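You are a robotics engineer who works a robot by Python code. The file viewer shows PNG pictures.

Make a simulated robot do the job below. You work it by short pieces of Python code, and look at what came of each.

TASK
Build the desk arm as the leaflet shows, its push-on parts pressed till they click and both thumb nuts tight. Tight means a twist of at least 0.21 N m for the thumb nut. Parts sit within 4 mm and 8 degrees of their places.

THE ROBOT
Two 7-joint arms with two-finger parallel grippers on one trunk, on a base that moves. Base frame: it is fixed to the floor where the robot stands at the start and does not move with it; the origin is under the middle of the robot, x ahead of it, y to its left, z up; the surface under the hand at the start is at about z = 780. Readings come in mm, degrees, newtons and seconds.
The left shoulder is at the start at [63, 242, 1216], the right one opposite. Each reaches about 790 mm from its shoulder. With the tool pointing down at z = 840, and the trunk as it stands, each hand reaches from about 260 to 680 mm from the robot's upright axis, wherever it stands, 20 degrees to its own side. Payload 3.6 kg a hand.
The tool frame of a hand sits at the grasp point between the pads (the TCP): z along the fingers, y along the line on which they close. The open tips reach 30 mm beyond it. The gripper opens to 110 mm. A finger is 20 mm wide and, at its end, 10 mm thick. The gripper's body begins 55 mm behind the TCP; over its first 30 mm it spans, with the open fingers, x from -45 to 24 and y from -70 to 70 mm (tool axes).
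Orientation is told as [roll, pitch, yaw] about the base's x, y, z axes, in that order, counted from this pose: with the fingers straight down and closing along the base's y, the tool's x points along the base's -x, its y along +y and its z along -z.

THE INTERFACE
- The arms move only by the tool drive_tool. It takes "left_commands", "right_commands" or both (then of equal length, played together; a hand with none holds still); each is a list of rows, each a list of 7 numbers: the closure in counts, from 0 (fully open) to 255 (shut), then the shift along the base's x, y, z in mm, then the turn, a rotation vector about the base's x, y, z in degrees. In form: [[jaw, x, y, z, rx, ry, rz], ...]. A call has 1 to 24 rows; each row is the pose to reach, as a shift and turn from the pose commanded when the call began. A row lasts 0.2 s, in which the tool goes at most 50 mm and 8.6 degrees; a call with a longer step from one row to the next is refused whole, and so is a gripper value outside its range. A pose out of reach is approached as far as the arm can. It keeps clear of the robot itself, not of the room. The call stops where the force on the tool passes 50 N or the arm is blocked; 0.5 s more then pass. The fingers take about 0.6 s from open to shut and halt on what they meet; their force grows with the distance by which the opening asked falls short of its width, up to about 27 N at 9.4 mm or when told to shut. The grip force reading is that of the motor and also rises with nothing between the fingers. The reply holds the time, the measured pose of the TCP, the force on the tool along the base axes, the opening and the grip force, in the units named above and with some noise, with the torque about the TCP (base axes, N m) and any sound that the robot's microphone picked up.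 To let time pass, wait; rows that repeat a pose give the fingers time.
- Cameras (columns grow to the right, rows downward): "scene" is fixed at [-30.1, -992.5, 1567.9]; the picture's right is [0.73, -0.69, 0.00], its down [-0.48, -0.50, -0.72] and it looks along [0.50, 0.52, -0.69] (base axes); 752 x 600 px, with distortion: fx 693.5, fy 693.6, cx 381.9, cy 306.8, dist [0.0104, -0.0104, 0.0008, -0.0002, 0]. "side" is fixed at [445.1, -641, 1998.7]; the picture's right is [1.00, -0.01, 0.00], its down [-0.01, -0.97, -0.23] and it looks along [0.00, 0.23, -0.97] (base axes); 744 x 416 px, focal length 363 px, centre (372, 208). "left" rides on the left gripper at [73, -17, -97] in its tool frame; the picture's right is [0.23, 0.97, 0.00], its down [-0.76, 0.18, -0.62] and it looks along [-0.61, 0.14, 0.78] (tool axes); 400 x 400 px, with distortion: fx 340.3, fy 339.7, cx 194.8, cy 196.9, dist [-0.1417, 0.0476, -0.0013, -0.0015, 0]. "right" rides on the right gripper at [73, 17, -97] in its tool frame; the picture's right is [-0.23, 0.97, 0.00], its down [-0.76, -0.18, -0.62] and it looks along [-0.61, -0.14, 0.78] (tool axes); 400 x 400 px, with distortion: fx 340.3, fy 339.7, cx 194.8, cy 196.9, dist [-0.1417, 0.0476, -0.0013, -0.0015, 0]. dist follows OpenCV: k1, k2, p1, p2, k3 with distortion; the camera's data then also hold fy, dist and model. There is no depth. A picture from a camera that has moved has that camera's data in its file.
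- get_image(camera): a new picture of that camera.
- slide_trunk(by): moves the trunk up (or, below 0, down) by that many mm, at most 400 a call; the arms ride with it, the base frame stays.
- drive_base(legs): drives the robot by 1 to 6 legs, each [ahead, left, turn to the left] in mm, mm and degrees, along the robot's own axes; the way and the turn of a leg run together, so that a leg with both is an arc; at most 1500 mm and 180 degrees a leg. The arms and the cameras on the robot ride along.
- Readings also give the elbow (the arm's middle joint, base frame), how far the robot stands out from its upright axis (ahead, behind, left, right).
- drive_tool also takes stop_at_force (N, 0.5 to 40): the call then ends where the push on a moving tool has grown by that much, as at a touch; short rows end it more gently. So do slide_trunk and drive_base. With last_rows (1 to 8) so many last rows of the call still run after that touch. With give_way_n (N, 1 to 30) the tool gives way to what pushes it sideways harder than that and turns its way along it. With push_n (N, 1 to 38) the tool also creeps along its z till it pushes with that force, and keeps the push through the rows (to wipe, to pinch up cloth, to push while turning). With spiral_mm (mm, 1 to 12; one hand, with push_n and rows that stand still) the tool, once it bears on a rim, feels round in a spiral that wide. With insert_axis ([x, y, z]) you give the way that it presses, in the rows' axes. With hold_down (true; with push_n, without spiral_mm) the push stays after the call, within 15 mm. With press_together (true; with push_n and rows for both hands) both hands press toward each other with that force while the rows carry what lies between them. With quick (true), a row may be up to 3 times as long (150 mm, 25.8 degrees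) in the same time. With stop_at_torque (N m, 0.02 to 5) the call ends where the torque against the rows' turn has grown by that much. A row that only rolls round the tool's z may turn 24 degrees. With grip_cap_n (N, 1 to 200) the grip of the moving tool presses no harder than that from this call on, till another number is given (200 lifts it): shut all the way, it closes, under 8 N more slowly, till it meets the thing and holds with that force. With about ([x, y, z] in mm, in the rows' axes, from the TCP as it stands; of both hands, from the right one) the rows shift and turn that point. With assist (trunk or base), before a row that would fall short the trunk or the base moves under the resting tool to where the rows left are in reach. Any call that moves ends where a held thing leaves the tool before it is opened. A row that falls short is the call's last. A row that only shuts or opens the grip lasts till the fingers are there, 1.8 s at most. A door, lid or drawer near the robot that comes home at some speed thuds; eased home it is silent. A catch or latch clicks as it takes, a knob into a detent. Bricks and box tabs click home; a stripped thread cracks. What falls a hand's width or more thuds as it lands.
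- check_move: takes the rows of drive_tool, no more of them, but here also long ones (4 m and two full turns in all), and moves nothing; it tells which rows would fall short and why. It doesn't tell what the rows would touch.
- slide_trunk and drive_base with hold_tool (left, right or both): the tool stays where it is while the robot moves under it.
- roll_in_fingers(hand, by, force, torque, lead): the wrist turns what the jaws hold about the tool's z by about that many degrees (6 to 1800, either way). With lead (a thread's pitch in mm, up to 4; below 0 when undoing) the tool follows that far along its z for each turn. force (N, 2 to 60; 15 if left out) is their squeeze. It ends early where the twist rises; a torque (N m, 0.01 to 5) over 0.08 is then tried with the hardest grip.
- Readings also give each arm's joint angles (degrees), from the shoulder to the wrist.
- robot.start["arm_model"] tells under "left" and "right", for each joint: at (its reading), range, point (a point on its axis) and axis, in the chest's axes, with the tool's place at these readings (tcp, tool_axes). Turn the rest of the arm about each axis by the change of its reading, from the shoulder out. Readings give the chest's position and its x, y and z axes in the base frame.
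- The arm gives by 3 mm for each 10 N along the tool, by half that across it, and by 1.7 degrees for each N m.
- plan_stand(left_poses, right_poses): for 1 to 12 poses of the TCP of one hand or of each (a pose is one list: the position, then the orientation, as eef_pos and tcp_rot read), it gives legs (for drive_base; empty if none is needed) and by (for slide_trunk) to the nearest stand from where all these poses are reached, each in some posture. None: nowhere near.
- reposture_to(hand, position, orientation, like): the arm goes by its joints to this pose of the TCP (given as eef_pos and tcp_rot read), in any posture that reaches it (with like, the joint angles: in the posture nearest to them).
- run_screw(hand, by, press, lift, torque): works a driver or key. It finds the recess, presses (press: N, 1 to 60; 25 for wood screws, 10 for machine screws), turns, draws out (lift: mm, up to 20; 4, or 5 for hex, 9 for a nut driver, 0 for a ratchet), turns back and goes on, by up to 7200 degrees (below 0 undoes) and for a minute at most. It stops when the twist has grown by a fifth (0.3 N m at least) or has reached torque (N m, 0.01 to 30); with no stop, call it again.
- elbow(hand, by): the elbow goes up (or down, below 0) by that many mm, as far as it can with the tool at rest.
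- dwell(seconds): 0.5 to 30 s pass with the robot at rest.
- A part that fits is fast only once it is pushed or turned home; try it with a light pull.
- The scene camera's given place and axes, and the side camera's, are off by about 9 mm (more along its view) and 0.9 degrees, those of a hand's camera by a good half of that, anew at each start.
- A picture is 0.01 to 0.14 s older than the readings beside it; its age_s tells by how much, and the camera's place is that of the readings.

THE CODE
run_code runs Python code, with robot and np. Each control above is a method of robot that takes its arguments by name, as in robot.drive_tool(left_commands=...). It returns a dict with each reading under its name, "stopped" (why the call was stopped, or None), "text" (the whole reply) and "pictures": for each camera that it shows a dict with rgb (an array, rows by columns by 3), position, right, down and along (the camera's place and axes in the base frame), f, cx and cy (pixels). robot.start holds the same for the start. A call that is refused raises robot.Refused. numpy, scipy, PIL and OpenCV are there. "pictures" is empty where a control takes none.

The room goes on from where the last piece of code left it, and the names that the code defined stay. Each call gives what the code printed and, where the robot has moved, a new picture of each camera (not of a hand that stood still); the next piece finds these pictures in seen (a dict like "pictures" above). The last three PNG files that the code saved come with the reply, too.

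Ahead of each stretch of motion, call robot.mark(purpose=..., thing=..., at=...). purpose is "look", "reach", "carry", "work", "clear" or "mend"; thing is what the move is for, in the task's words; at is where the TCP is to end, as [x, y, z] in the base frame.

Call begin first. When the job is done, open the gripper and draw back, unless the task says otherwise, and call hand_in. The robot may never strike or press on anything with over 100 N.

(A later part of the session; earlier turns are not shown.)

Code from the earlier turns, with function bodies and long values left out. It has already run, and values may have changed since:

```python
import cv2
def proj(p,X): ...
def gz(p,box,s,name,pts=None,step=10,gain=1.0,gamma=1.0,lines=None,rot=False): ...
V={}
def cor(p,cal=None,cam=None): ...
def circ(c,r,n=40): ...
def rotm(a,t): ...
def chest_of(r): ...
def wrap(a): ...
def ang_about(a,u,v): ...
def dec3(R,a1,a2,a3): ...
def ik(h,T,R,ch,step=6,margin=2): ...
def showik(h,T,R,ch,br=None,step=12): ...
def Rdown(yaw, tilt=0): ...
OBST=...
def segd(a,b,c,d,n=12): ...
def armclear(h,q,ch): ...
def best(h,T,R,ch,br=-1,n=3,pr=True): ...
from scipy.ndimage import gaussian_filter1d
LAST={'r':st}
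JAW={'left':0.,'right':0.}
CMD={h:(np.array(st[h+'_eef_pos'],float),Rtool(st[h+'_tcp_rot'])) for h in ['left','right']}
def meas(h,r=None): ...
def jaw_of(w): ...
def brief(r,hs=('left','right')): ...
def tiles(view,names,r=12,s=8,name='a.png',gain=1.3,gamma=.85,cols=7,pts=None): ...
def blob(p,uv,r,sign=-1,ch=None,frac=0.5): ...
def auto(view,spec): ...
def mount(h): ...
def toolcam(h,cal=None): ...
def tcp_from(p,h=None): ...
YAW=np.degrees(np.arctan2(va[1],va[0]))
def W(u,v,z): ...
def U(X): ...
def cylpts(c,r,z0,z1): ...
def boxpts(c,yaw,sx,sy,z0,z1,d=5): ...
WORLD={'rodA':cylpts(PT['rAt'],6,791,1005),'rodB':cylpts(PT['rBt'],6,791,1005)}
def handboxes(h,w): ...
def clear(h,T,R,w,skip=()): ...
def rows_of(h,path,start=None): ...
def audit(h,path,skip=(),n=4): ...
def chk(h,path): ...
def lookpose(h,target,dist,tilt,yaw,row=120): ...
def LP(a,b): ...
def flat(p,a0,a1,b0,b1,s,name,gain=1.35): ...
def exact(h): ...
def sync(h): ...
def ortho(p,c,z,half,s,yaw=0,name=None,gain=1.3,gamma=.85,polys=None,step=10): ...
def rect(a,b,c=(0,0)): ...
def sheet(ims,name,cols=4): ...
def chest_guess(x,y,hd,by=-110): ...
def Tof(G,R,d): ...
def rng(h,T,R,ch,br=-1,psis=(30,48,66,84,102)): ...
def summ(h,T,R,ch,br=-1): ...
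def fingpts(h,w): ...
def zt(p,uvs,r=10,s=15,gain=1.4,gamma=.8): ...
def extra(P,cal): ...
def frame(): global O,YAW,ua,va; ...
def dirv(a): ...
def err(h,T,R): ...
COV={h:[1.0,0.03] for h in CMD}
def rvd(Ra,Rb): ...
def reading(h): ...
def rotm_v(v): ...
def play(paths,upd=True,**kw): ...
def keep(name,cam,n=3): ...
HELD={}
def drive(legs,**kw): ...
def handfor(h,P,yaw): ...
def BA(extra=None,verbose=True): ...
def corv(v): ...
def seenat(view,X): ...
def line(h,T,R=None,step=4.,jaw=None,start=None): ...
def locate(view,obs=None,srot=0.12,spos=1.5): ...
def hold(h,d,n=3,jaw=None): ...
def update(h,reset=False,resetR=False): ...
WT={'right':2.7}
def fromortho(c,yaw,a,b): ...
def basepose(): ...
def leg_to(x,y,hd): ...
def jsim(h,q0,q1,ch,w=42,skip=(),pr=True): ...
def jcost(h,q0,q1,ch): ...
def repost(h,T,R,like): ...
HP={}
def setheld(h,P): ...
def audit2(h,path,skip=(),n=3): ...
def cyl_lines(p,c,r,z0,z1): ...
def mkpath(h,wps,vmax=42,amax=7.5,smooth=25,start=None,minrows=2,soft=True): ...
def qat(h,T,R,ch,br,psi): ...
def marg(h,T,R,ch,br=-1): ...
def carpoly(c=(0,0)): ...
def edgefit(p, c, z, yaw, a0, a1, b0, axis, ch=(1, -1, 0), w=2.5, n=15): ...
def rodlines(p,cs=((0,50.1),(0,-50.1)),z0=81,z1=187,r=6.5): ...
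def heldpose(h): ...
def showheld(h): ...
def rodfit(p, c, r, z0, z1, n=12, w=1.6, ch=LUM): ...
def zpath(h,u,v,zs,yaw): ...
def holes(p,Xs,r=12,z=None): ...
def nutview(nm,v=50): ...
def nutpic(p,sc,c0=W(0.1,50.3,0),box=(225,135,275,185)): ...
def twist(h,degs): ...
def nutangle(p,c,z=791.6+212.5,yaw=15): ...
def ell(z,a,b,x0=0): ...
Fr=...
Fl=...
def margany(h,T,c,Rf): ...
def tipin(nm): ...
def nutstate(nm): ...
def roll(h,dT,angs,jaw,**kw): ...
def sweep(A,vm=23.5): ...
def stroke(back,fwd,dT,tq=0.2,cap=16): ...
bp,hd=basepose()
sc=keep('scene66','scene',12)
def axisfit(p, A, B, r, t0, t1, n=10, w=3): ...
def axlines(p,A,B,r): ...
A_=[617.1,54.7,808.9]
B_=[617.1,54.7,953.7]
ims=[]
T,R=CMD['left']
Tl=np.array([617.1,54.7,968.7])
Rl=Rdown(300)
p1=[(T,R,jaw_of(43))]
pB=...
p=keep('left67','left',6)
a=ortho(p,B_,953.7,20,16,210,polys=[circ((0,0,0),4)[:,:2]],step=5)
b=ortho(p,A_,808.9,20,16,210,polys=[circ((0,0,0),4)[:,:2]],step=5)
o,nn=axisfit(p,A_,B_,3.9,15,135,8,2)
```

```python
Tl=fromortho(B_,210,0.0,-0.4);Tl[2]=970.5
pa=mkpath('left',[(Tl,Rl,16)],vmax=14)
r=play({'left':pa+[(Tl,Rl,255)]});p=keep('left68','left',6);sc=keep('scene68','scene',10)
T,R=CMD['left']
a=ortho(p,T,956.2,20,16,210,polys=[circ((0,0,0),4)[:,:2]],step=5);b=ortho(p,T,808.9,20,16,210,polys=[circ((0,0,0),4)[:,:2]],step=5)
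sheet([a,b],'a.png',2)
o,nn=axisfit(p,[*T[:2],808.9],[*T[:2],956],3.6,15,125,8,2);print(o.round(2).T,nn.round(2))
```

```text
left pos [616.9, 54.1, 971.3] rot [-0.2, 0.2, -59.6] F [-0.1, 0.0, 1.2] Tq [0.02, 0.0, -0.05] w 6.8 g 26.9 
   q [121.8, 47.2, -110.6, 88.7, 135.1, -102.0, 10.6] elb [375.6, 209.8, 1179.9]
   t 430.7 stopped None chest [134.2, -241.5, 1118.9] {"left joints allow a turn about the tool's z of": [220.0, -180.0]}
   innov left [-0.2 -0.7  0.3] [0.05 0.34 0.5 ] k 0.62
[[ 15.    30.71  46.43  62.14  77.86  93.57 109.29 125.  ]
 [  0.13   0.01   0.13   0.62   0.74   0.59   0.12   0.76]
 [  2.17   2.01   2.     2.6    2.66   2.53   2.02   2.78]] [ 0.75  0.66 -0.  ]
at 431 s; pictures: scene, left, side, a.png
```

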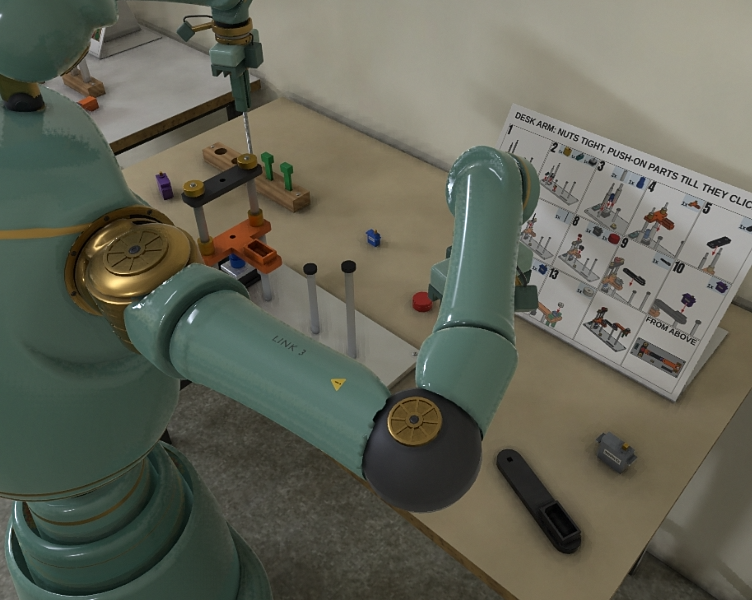

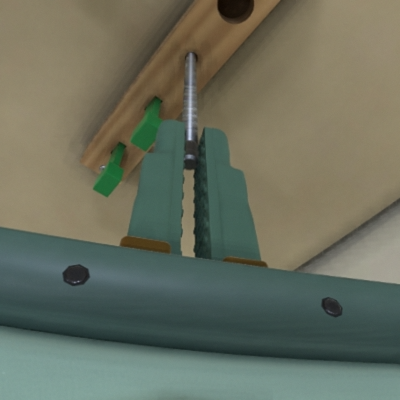

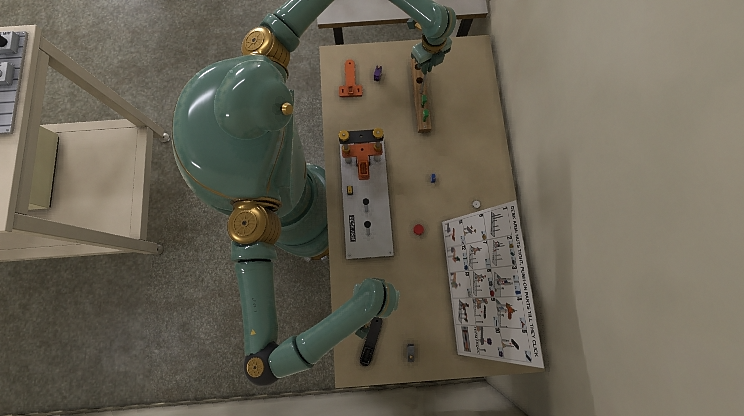

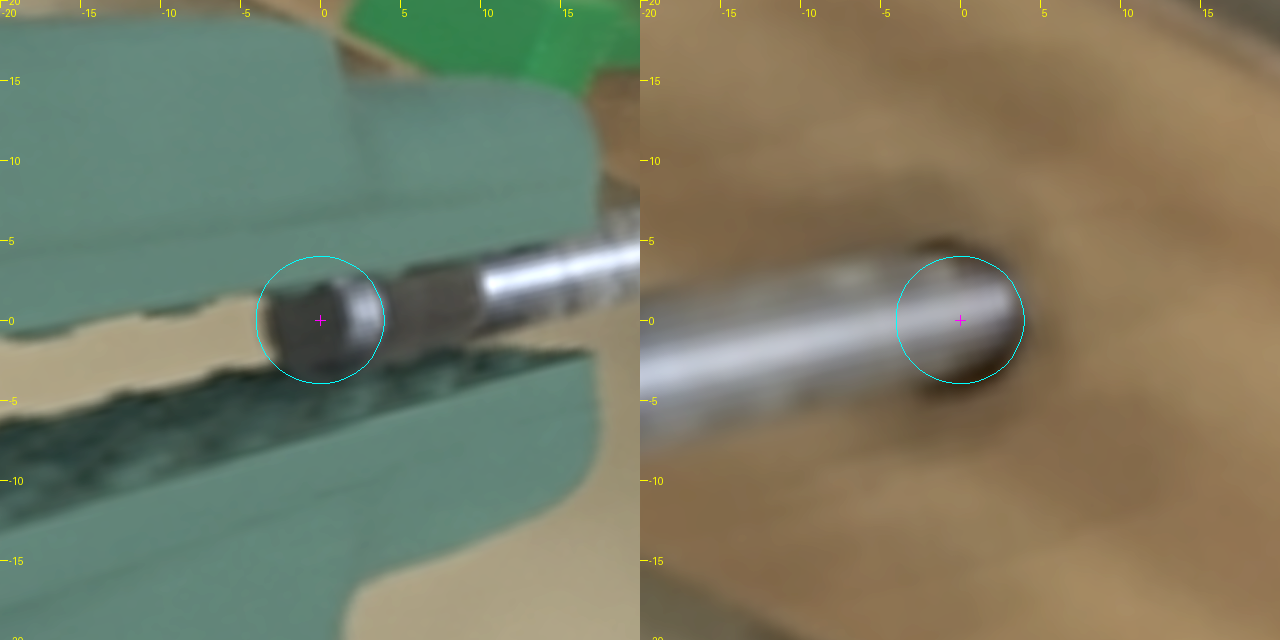

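```python
T,R=CMD['left'];LL=170.
HELD['left']={'R':R.T@rotm([0,0,1],np.radians(300)),'p':R.T@(np.r_[fromortho(T,210,-0.6,0.4)[:2],956.2-LL]-T)};setheld('left',cylpts((0,0),4,0,LL));WORLD.pop('lead');OBST.pop()
robot.mark(purpose='carry',thing='lead screw',at=[float(x) for x in W(0,0,238).round()])
r=play({'left':mkpath('left',[(T+[0,0,66],None,None)],vmax=18,soft=False)})
def trunk(by,**kw):
    r=robot.slide_trunk(by=by,**kw);brief(r)
    for h in CMD: CMD[h]=reading(h);COV[h]=[1.3,0.03]
    return r
r=trunk(140);p=keep('left69','left',6);sc=keep('scene69','scene',10);P,Rp=heldpose('left');T,R=CMD['left'];print(P,T)
a=gz(p,(165,15,215,85),11,None,lines=axlines(p,P,P+LL*Rp[:,2],3.8)+[proj(p,circ(P,3.8))],gain=1.3)
uv=proj(sc,P)[0].round();b=gz(sc,(uv[0]-25,max(0,uv[1]-60),uv[0]+25,uv[1]+10),11,None,lines=axlines(sc,P,P+LL*Rp[:,2],3.8)+[proj(sc,circ(P,3.8))],gain=1.3)
sheet([a,b],'a.png',2)
```

```text
left pos [617.4, 54.1, 1036.3] rot [-0.2, 0.2, -59.6] F [-0.1, 0.1, -1.1] Tq [0.0, -0.02, 0.04] w 6.8 g 26.8 
   q [128.9, 45.5, -110.1, 85.3, 144.4, -111.1, 13.2] elb [367.8, 204.3, 1214.3]
   t 432.1 stopped None chest [133.6, -242.6, 1119.0] {"left joints allow a turn about the tool's z of": [220.0, -180.0]}
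   innov left [ 0.4  0.5 -0.6] [0.03 0.15 0.26] k 0.62
left pos [616.6, 54.6, 1174.6] rot [0.2, 0.0, -59.5] F [-0.5, 0.9, -0.2] Tq [-0.03, -0.03, -0.02] w 6.8 g 26.7 
   q [109.9, 39.9, -95.0, 71.3, 140.5, -120.9, 13.3] elb [357.5, 178.5, 1325.0]
right pos [448.5, -651.2, 1123.9] rot [-0.1, -0.4, 80.2] F [0.1, -0.5, -0.4] Tq [-0.03, -0.03, 0.0] w 46.9 g 0.0 
   q [78.5, 78.4, -60.8, 112.5, 138.5, -129.0, -0.2] elb [197.8, -782.8, 1245.7]
   t 434.7 stopped None chest [89.3, -241.8, 1259.6] {}
[618.24  54.78 989.6 ] [ 617.22   55.07 1174.06]
at 435 s; pictures: scene, right, left, side, a.png
```

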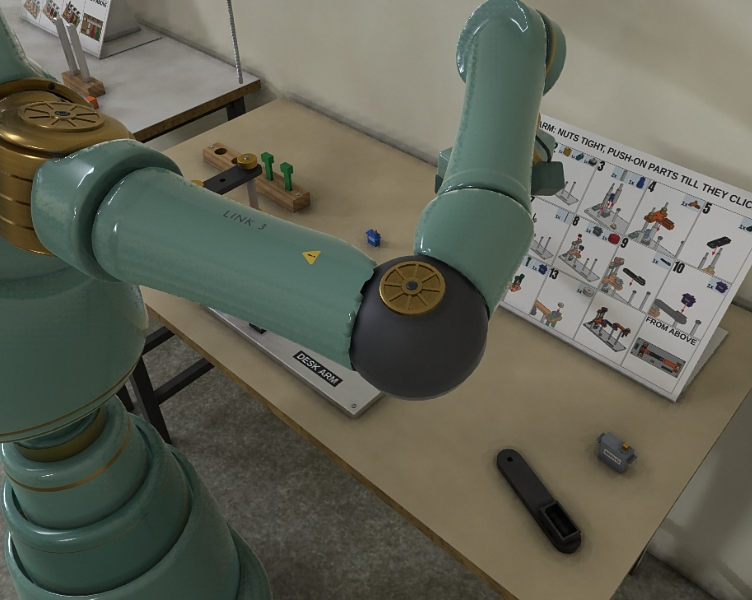

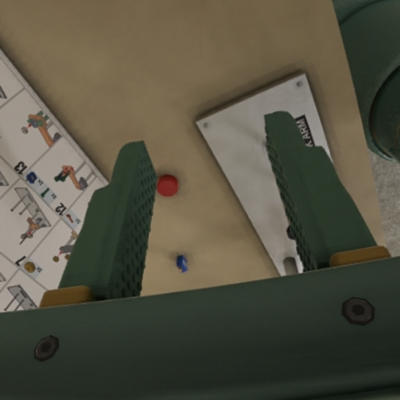

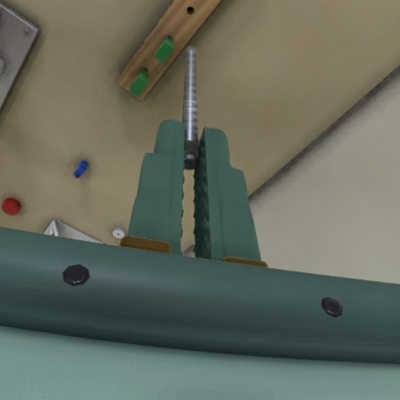

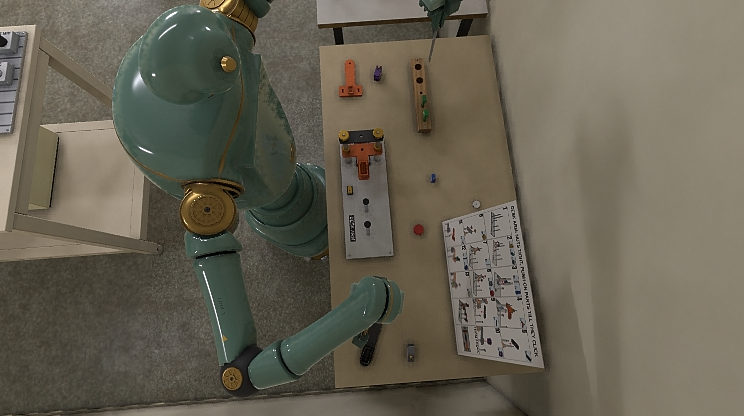

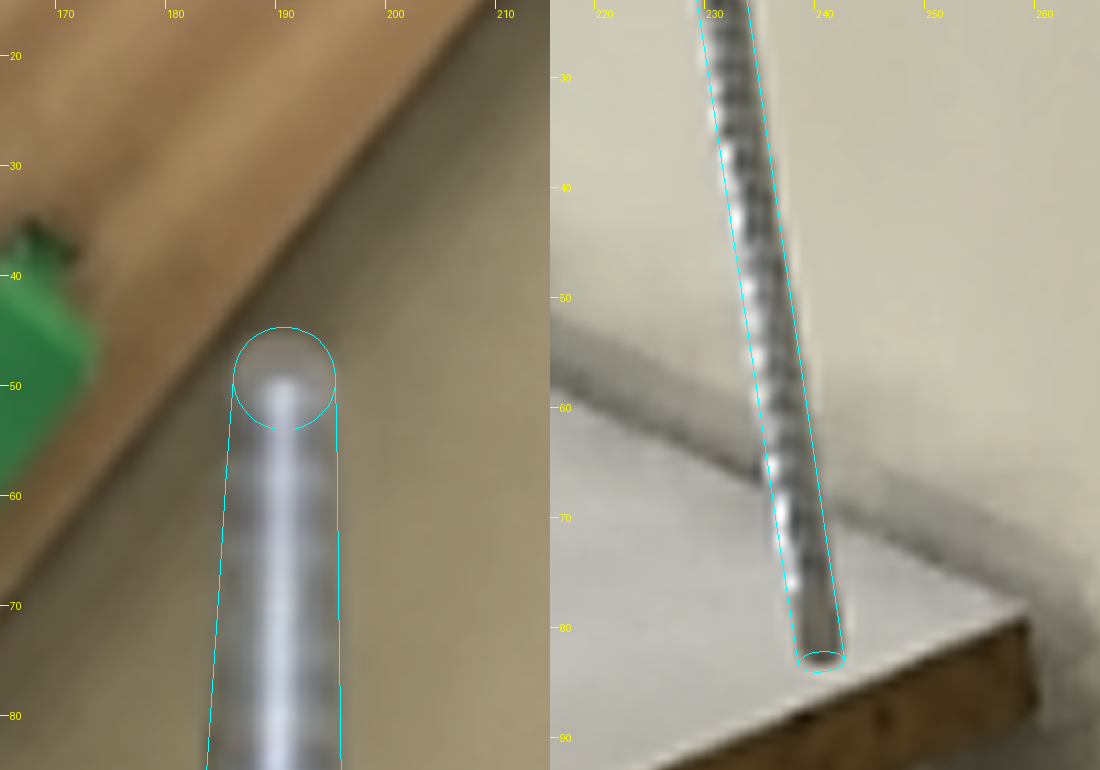

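```python
LL=169.;HELD['left']['p']=HELD['left']['p']+HELD['left']['R'][:,2]*1.0;setheld('left',cylpts((0,0),4,0,LL))
Th,Rh=handfor('left',W(0,0.2,203),300)
pa=mkpath('left',[(Th+[90,130,24],Rh,None),(Th+[3,6,16],Rh,None),(Th,Rh,None)],smooth=14,vmax=36)
audit2('left',pa);chk('left',pa)
r=play({'left':pa});showheld('left');p=keep('left70','left',6);sc=keep('scene70','scene',10);P,Rp=heldpose('left')
a=ortho(p,W(0,0,0),791.6+198.3,24,15,YAW,polys=[circ((0,0,0),4.4)[:,:2],rect(36,60)],step=5,gain=1.8)
b=ortho(p,W(0,0,0),P[2],24,15,YAW,polys=[circ((*U(P)[:2],0),3.8)[:,:2]],step=5,gain=1.8)
uv=proj(sc,P)[0].round();c=gz(sc,(uv[0]-20,uv[1]-28,uv[0]+20,uv[1]+12),18,None,lines=axlines(sc,P,P+LL*Rp[:,2],3.8)+[proj(sc,circ(W(0,0,198.3),4.4))],gain=2,gamma=.8)
sheet([a,b,c],'a.png',2)
```

```text
left 14 rows; clearance [('stB', (144.2, 'tip1', 13)), ('stA', (144.4, 'tip-1', 13)), ('nutB', (145.1, 'tip1', 13)), ('nutA', (145.3, 'tip-1', 13))]
   held [('top', (4.7, 13)), ('nutB', (21.7, 9)), ('rodB', (28.9, 9))]
check: every row is in reach
left pos [408.5, -190.6, 1181.7] rot [-0.2, 0.2, -60.1] F [-0.2, 0.2, -0.4] Tq [-0.01, 0.01, 0.04] w 6.8 g 27.4 
   q [122.4, 22.9, -97.2, 114.6, 145.7, -100.5, 59.5] elb [376.8, 95.8, 1392.5]
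   t 437.8 stopped None chest [89.0, -241.9, 1259.8] {"left joints allow a turn about the tool's z of": [270.0, -150.0]}
   innov left [-0.  -0.4  3.1] [ 0.05  0.11 -0.27] k 0.72
held at [  0.13  -0.06 205.23] yaw err 25.75 tilt(u,v) deg [0.04 0.07]
at 438 s; pictures: scene, left, side, a.png
```

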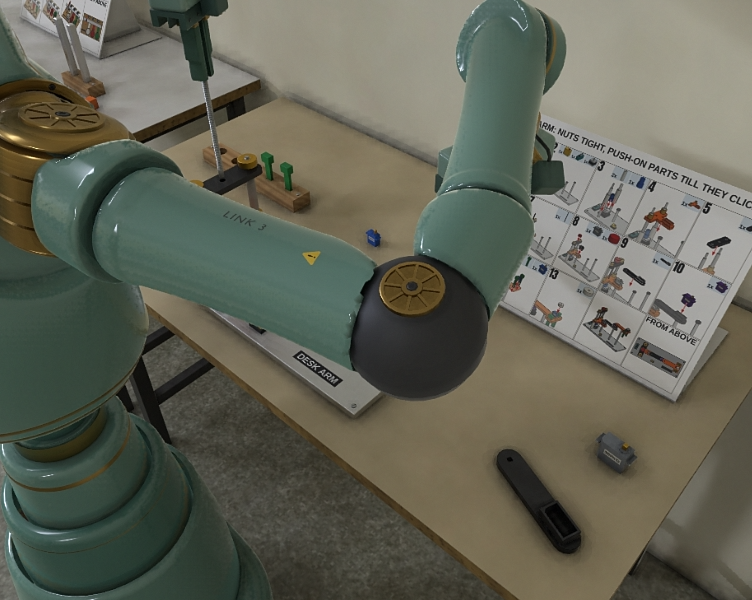

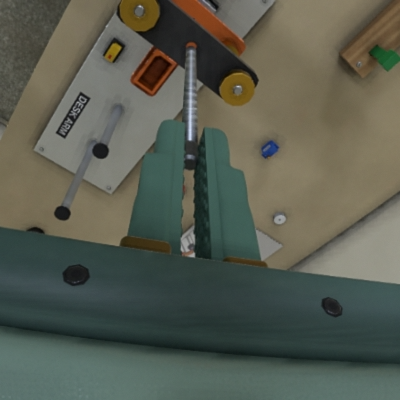

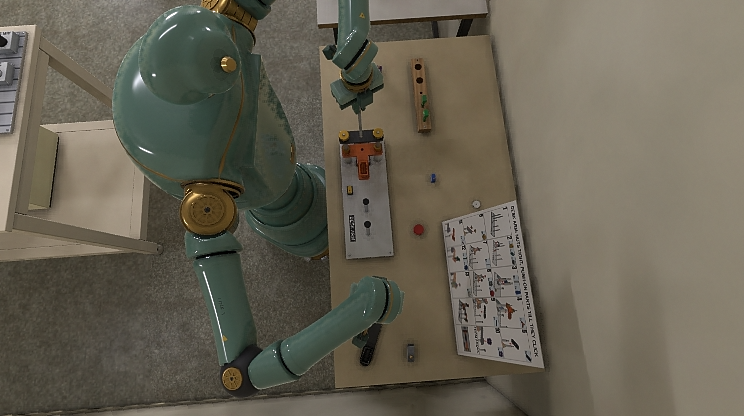

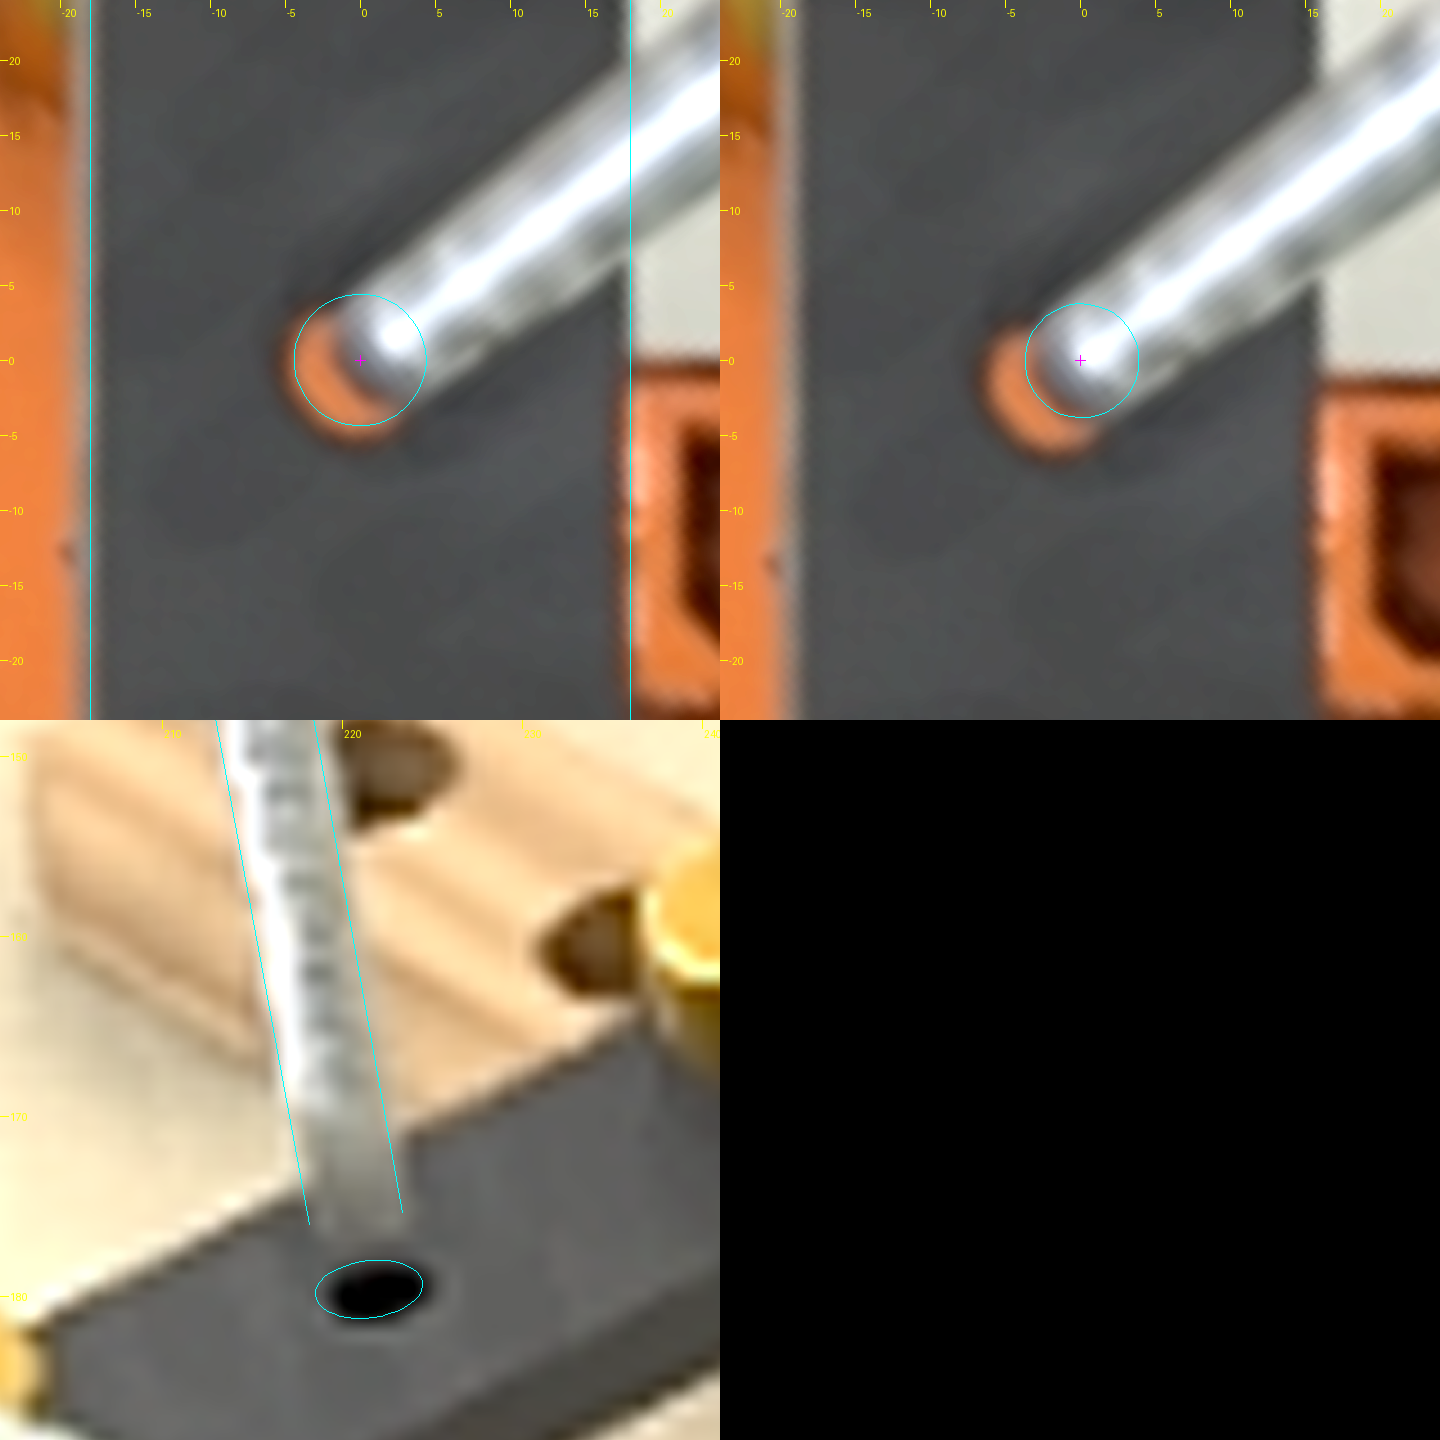

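```python
WT['left']=0.6
pa=zpath('left',-0.15,-0.4,[203.5,201,199,197.3,195.5,193,189,183]+list(np.linspace(176,106,11))+[101,99],300)
r=play({'left':pa},stop_at_force=4);showheld('left');p=keep('left71','left',6);P,Rp=heldpose('left')
a=ortho(p,W(0,0,0),791.6+92.4,24,15,YAW,polys=[circ((0,0,0),4.5)[:,:2],[(-20,-20),(-20,20)]],step=5,gain=1.3)
b=ortho(p,W(0,0,0),P[2],24,15,YAW,polys=[circ((*U(P)[:2],0),3.8)[:,:2]],step=5,gain=1.3)
sheet([a,b],'a.png',2)
```

```text
left pos [408.5, -190.6, 1074.6] rot [-0.3, 0.3, -60.1] F [-0.1, 0.0, -0.5] Tq [-0.01, -0.02, 0.0] w 6.8 g 26.9 
   q [109.5, 22.1, -103.3, 118.8, 125.8, -91.9, 61.4] elb [402.6, 93.7, 1329.1]
   t 443.3 stopped None chest [89.1, -242.1, 1259.8] {"left joints allow a turn about the tool's z of": [270.0, -160.0]}
   innov left [ 0.5 -1.   0.5] [ 0.07  0.2  -0.26] k 0.63
held at [ 0.35 -0.48 99.3 ] yaw err 25.79 tilt(u,v) deg [0.04 0.1 ]
at 443 s; pictures: scene, left, side, a.png
```

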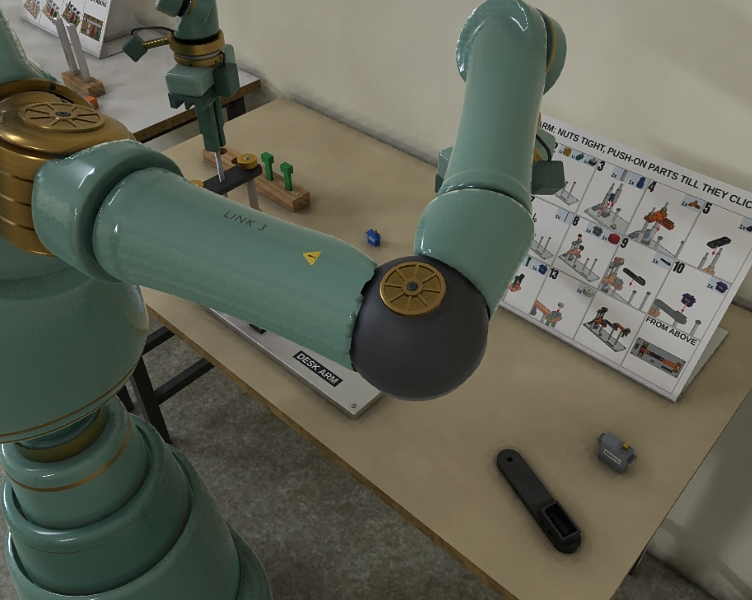

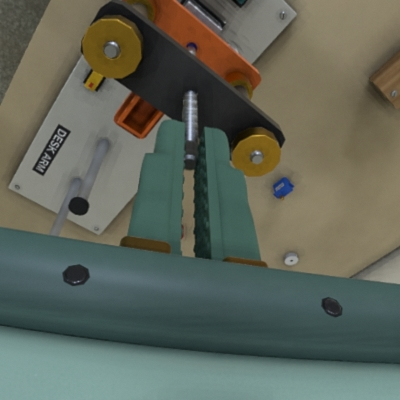

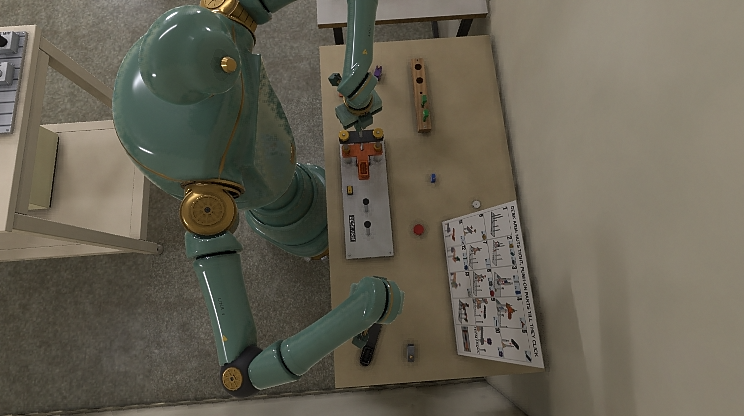

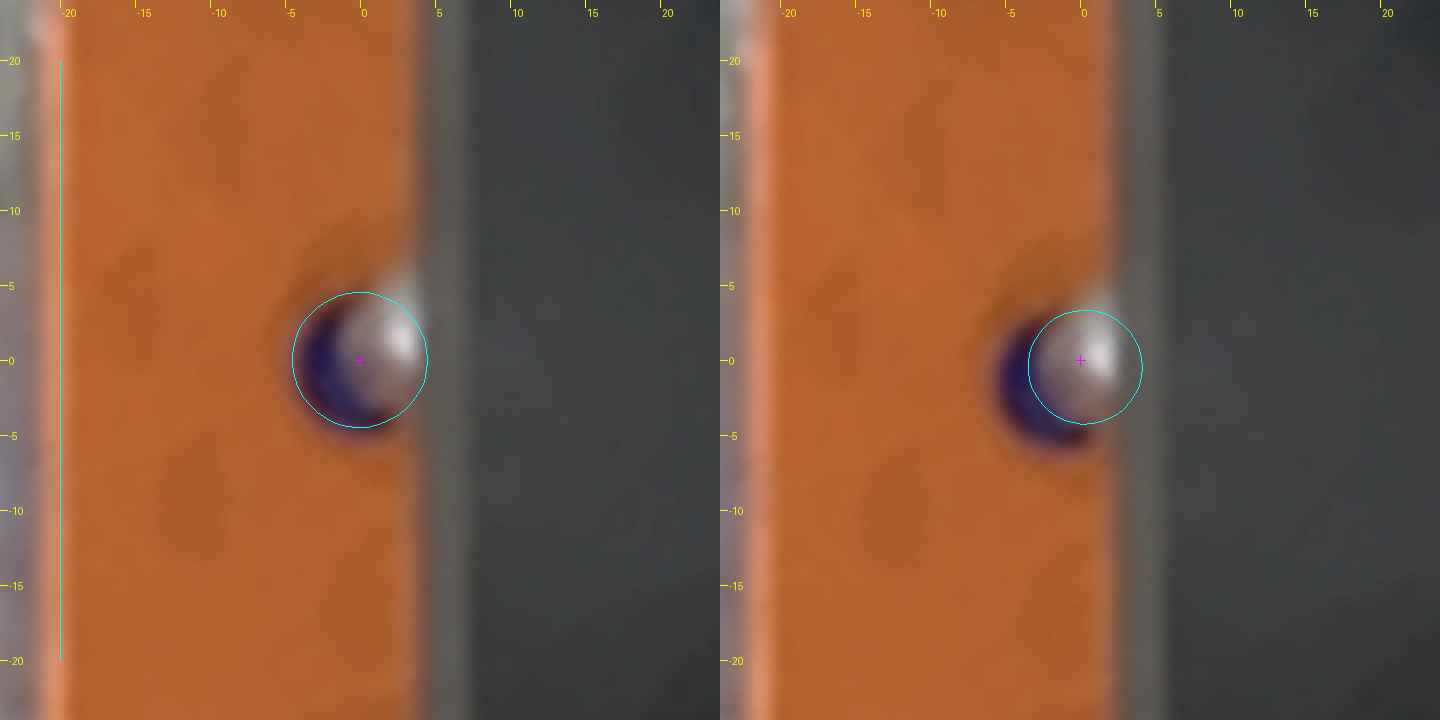

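```python
pa=zpath('left',0.2,-0.4,[97,94.5,92.5,90.5,87,82,77.5,74.8,73,71.2,69,66.5,64,62,60,58,56,54,52,50],300)
r=play({'left':pa},stop_at_force=4);showheld('left')
```

```text
left pos [408.2, -189.7, 1030.5] rot [-0.1, -0.2, -59.7] F [2.2, -0.9, -0.6] Tq [-0.03, -0.08, 0.0] w 6.8 g 27.1 
   q [103.8, 22.0, -105.3, 119.2, 117.6, -89.9, 62.7] elb [407.5, 91.9, 1291.7]
   t 447.6 stopped stopped in row 19 (left hand): the force on the tool changed by as much as was asked; the commanded pose now lies on the row's line, as far along as the tool got chest [90.4, -241.4, 1259.0] {"left joints allow a turn about the tool's z of": [270.0, -160.0], 'stopped in row 19 (left hand)': "the force on the tool changed by as much as was asked; the commanded pose now lies on the row's line, as far along as the tool got"}
   innov left [-0.7  0.9  6.5] [-0.26 -0.15  0.07] k 1.00
held at [-0.31 -0.8  56.45] yaw err 25.97 tilt(u,v) deg [-0.14 -0.07]
at 448 s; pictures: scene, left, side
```

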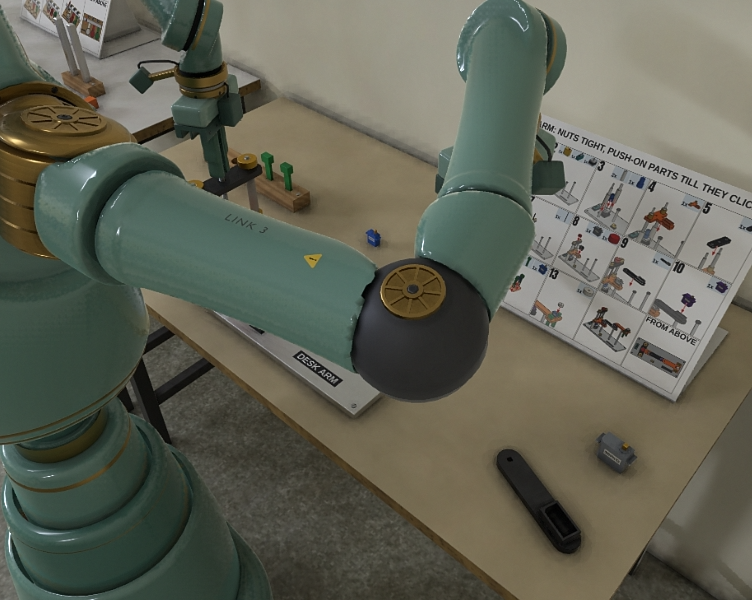

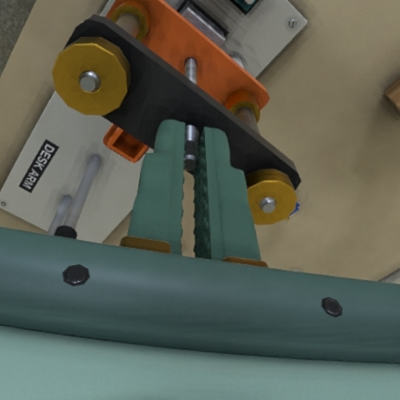

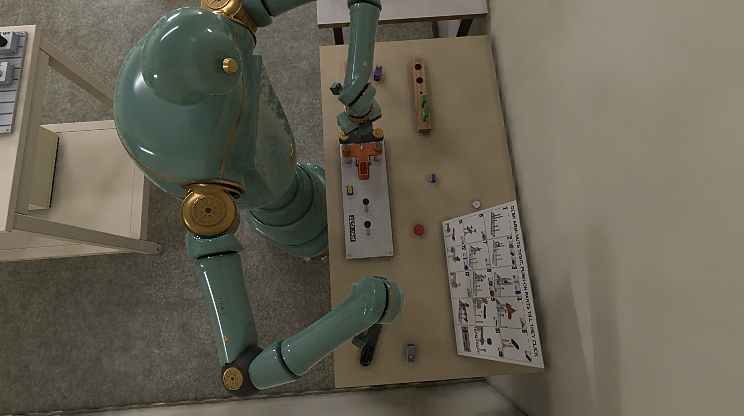

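```python
robot.mark(purpose='work',thing='lead screw',at=[float(x) for x in (CMD['left'][0]-[0,0,2]).round()])
T,R=CMD['left'];pa=line('left',T+[0.35,-0.15,-9.5],step=1.2)
r=play({'left':pa},stop_at_force=19);showheld('left')
```

```text
left pos [408.2, -191.8, 1029.5] rot [0.0, -0.3, -59.7] F [-0.2, 0.6, 13.6] Tq [0.02, 0.0, 0.03] w 6.9 g 27.0 
   q [103.3, 21.8, -105.6, 118.8, 116.8, -89.6, 62.6] elb [407.6, 91.7, 1289.6]
   t 449.4 stopped None chest [88.6, -242.4, 1257.6] {"left joints allow a turn about the tool's z of": [270.0, -150.0]}
   innov left [ 0.4 -1.1  2. ] [-0.17 -0.23  0.05] k 0.67
held at [ 0.93  0.09 48.26] yaw err 25.99 tilt(u,v) deg [-0.23 -0.18]
at 449 s; pictures: scene, left, side
```

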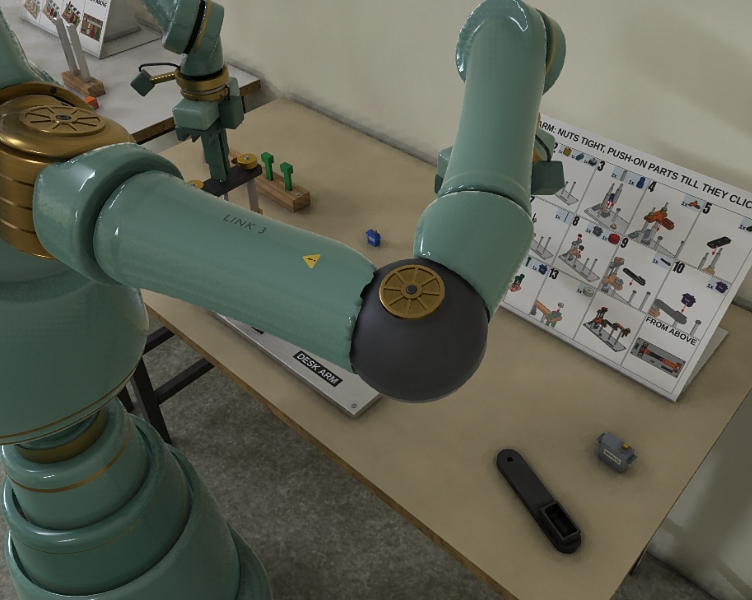

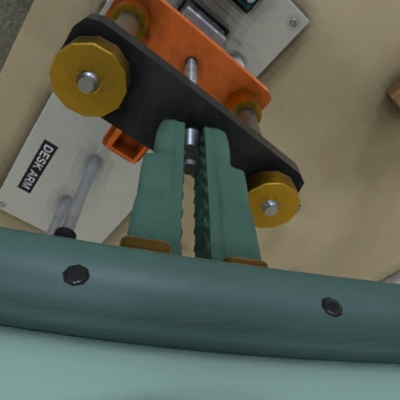

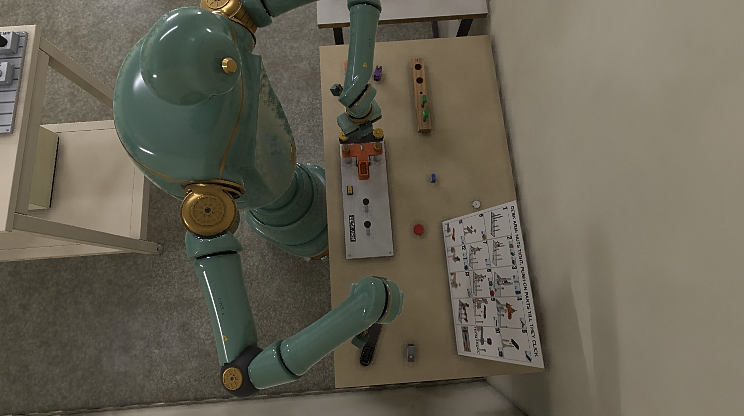

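```python
p0=keep('left72','left',4)
T,R=CMD['left'];pa=line('left',T+[0,0,-6],step=1.5)
r=play({'left':pa},upd=False,stop_at_force=10);p=keep('left73','left',4)
sheet([gz(cor(V[k]),(160,110,225,185),8,None,gain=1.5) for k in('left71','left72','left73')],'a.png',3)
```

```text
left pos [407.5, -191.5, 1022.4] rot [0.0, -0.3, -59.7] F [0.4, 0.2, 14.8] Tq [0.01, -0.06, 0.04] w 6.8 g 26.9 
   q [102.6, 21.8, -105.9, 118.8, 115.9, -89.3, 62.6] elb [405.0, 89.9, 1287.2]
   t 450.6 stopped None chest [88.5, -242.5, 1257.6] {"left joints allow a turn about the tool's z of": [270.0, -150.0]}
at 451 s; pictures: scene, left, side, a.png
```

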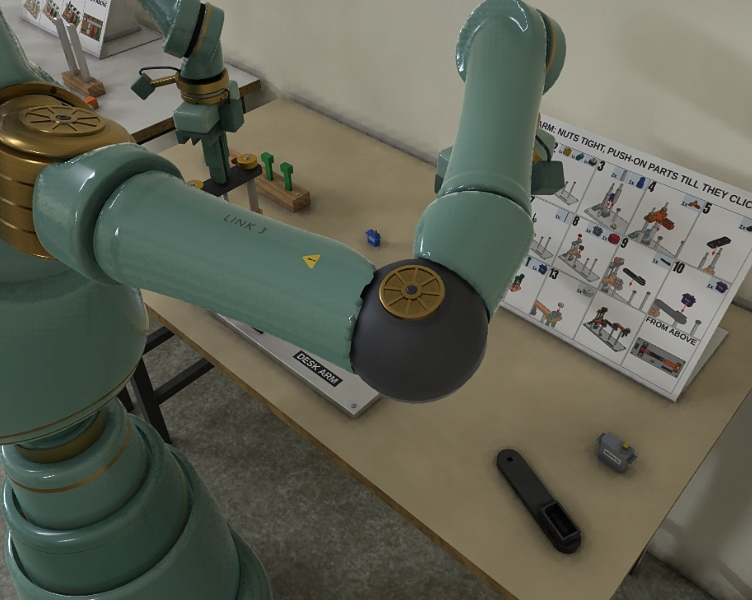

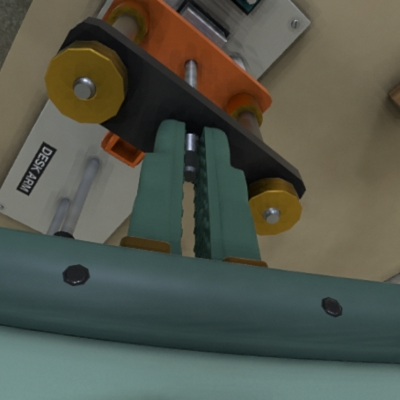

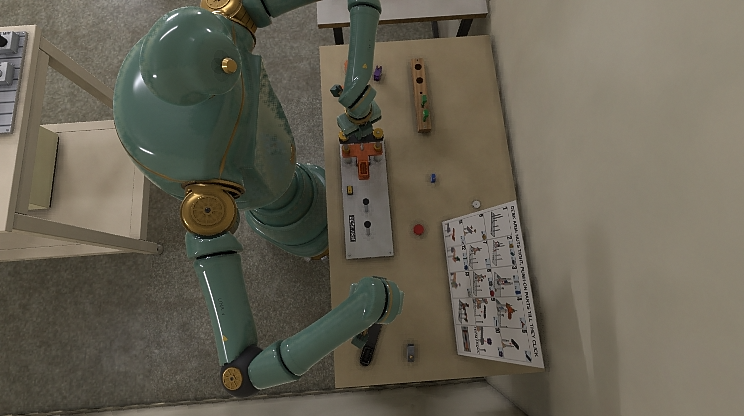

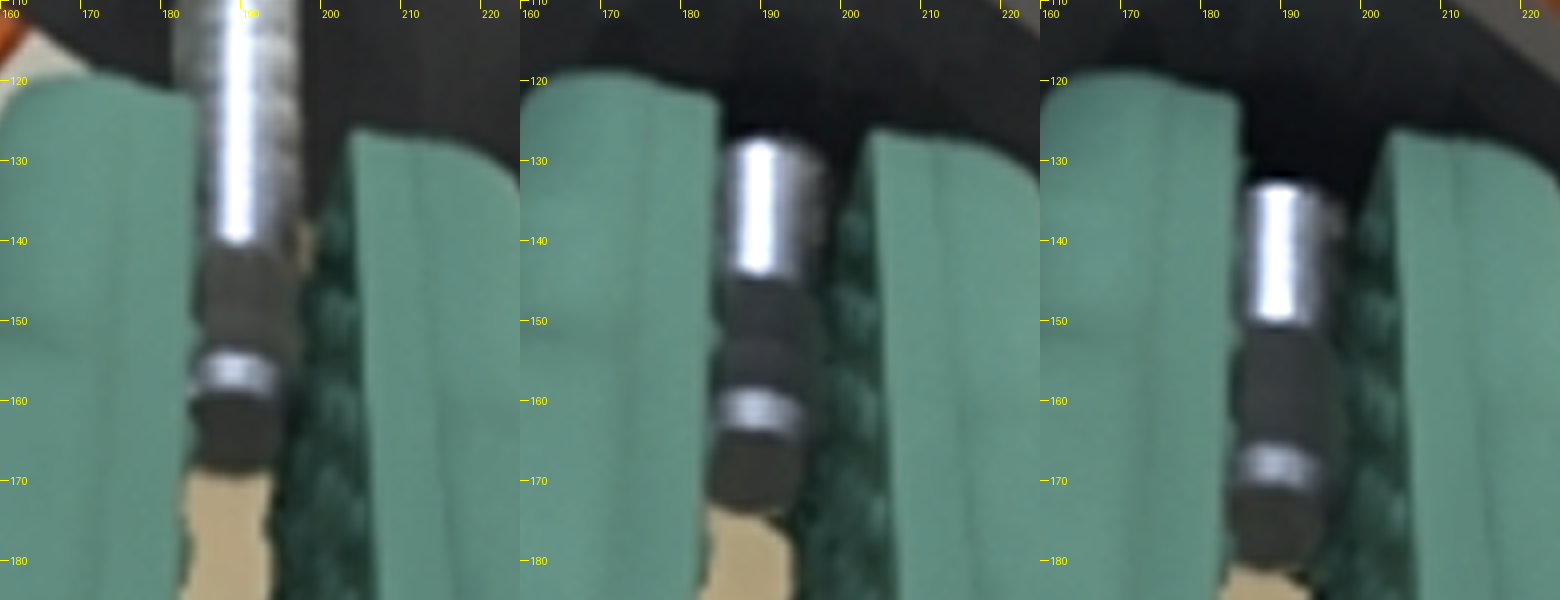

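```python
HELD.pop('left');HP.pop('left');WT['left']=0
T,R=CMD['left'];Tm,_=reading('left');print(T,Tm)
Tp=W(0.2,0,259)+2.5*R[:,1];j=jaw_of(13)
pa=[(T+[0,0,5.5],R,255),(T+[0,0,6],R,j),(T+[0,0,18],R,j),(np.r_[T[:2],Tp[2]-6],R,j),(np.r_[T[:2],Tp[2]],R,j),(Tp,R,255)]
r=play({'left':pa},upd=False)
r=play({'left':line('left',Tp+[0,0,-18],step=1.6)},stop_at_force=22);print(U(CMD['left'][0]))
```

```text
[ 407.91 -190.27 1017.34] [ 408.25 -190.89 1023.05]
left pos [410.8, -189.1, 1048.1] rot [-0.3, 0.1, -59.6] F [-1.1, 0.5, -0.5] Tq [0.04, 0.0, 0.01] w 0.0 g 21.5 
   q [106.3, 22.2, -104.5, 118.8, 121.3, -90.8, 61.9] elb [403.0, 93.2, 1307.0]
   t 452.1 stopped None chest [91.3, -242.1, 1256.2] {"left joints allow a turn about the tool's z of": [270.0, -160.0]}
left pos [411.1, -191.0, 1046.8] rot [0.0, -0.1, -59.6] F [1.1, -0.1, 2.5] Tq [0.01, -0.01, -0.02] w 0.0 g 20.9 
   q [106.0, 22.1, -104.7, 118.6, 120.6, -90.5, 61.8] elb [407.5, 90.7, 1305.6]
   t 454.4 stopped stopped in row 9 (left hand): the force on the tool changed by as much as was asked; the commanded pose now lies on the row's line, as far along as the tool got chest [90.8, -242.1, 1256.2] {"left joints allow a turn about the tool's z of": [270.0, -160.0], 'stopped in row 9 (left hand)': "the force on the tool changed by as much as was asked; the commanded pose now lies on the row's line, as far along as the tool got"}
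   innov left [ 0.5 -0.3 13.2] [ 0.08 -0.02  0.11] k 1.00
[ -0.55   2.72 254.14]
at 454 s; pictures: scene, left, side
```

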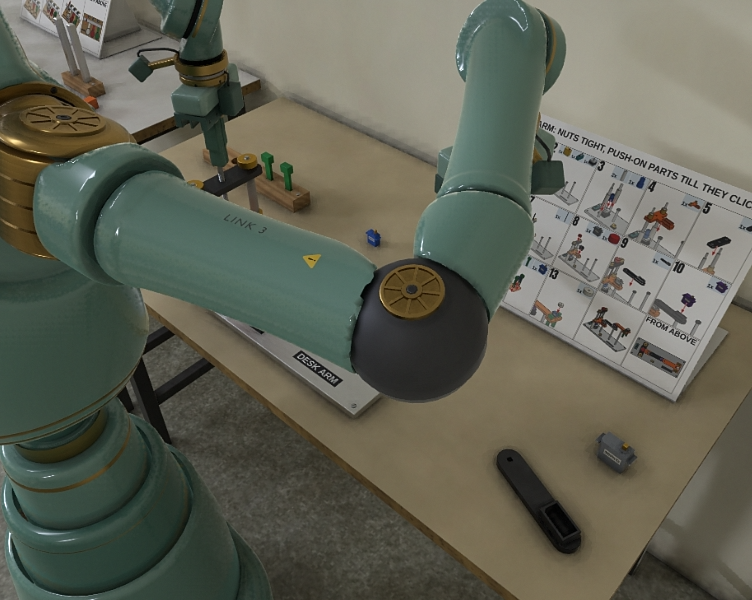

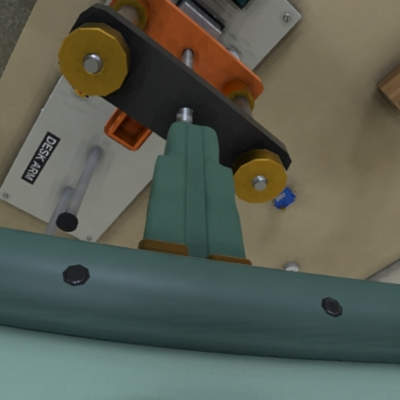

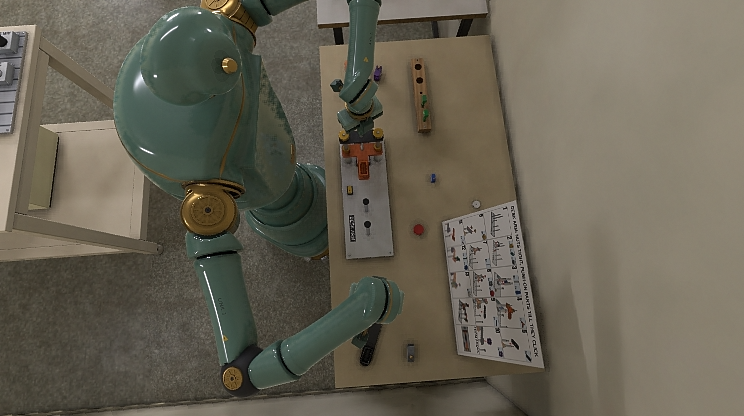

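```python
WORLD['lead']=cylpts(W(0,0,0),4,791.6+73,791.6+225)
sc=keep('scene74','scene',12);sd=keep('side74','side',12)
ims=[ortho(sd,[554,-822],817,40,8,YAW,gain=1.6),ortho(sc,[554,-822],817,40,8,YAW,gain=1.6),ortho(sd,[462,137],814,40,8,YAW,gain=1.6),gz(sc,(590,425,645,480),11.6,None,gain=1.6)]
sheet(ims,'a.png',2)
bp,hd=basepose();bp=np.array(LAST['r']['robot x, y, heading'][:2])
Fl2={k:Fl[k] for k in('purP','purQ','faP','faQ','g1','gQ')};Fr['redQ']=(W(0,0,262),90)
for by in(-100,-60,-20):
    c=chest_guess(bp[0],bp[1],0,by);print(by);print('  L',{k:marg('left',T_,Rdown(y),c) for k,(T_,y) in Fl2.items()});print('  R',{k:marg('right',T_,Rdown(y),c) for k,(T_,y) in Fr.items()})
rng('right',[554,-822,860],Rdown(92),chest_guess(bp[0],bp[1],0,-60),psis=(54,66,78,90))
```

```text
-100
  L {'purP': (12, 349), 'purQ': (13, 462), 'faP': (5, 265), 'faQ': (-1, 528), 'g1': (16, 469), 'gQ': (-1, 594)}
  R {'grP': (50, 531), 'grQ': (22, 341), 'redP': (51, 455), 'redQ': (16, 409), 'uaP': (42, 425), 'uaQ': (15, 310), 'blP': (28, 551), 'blQ': (10, 291)}
-60
  L {'purP': (17, 372), 'purQ': (13, 467), 'faP': (8, 294), 'faQ': (-1, 528), 'g1': (19, 488), 'gQ': (-1, 593)}
  R {'grP': (42, 550), 'grQ': (24, 351), 'redP': (58, 479), 'redQ': (23, 406), 'uaP': (48, 446), 'uaQ': (16, 317), 'blP': (23, 572), 'blQ': (11, 294)}
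-20
  L {'purP': (20, 399), 'purQ': (13, 476), 'faP': (12, 326), 'faQ': (-1, 532), 'g1': (21, 510), 'gQ': (-1, 596)}
  R {'grP': (31, 571), 'grQ': (28, 366), 'redP': (55, 506), 'redQ': (28, 408), 'uaP': (55, 470), 'uaQ': (19, 329), 'blP': (12, 595), 'blQ': (13, 302)}
right [ 554 -822  860] psi [-30] [174]
     54 [ 115.   62. -140.   62.  136.  -73.  -82.] [ 302. -751. 1175.] m7 c253
     66 [ 105.   66. -120.   62.  128.  -80.  -77.] [ 290. -759. 1152.] m27 c253
     78 [ 90.  68. -96.  62. 120. -88. -72.] [ 281. -762. 1126.] m44 c250
     90 [ 74.  68. -71.  62. 113. -97. -69.] [ 275. -761. 1100.] m51 c247
at 454 s; pictures: a.png
```

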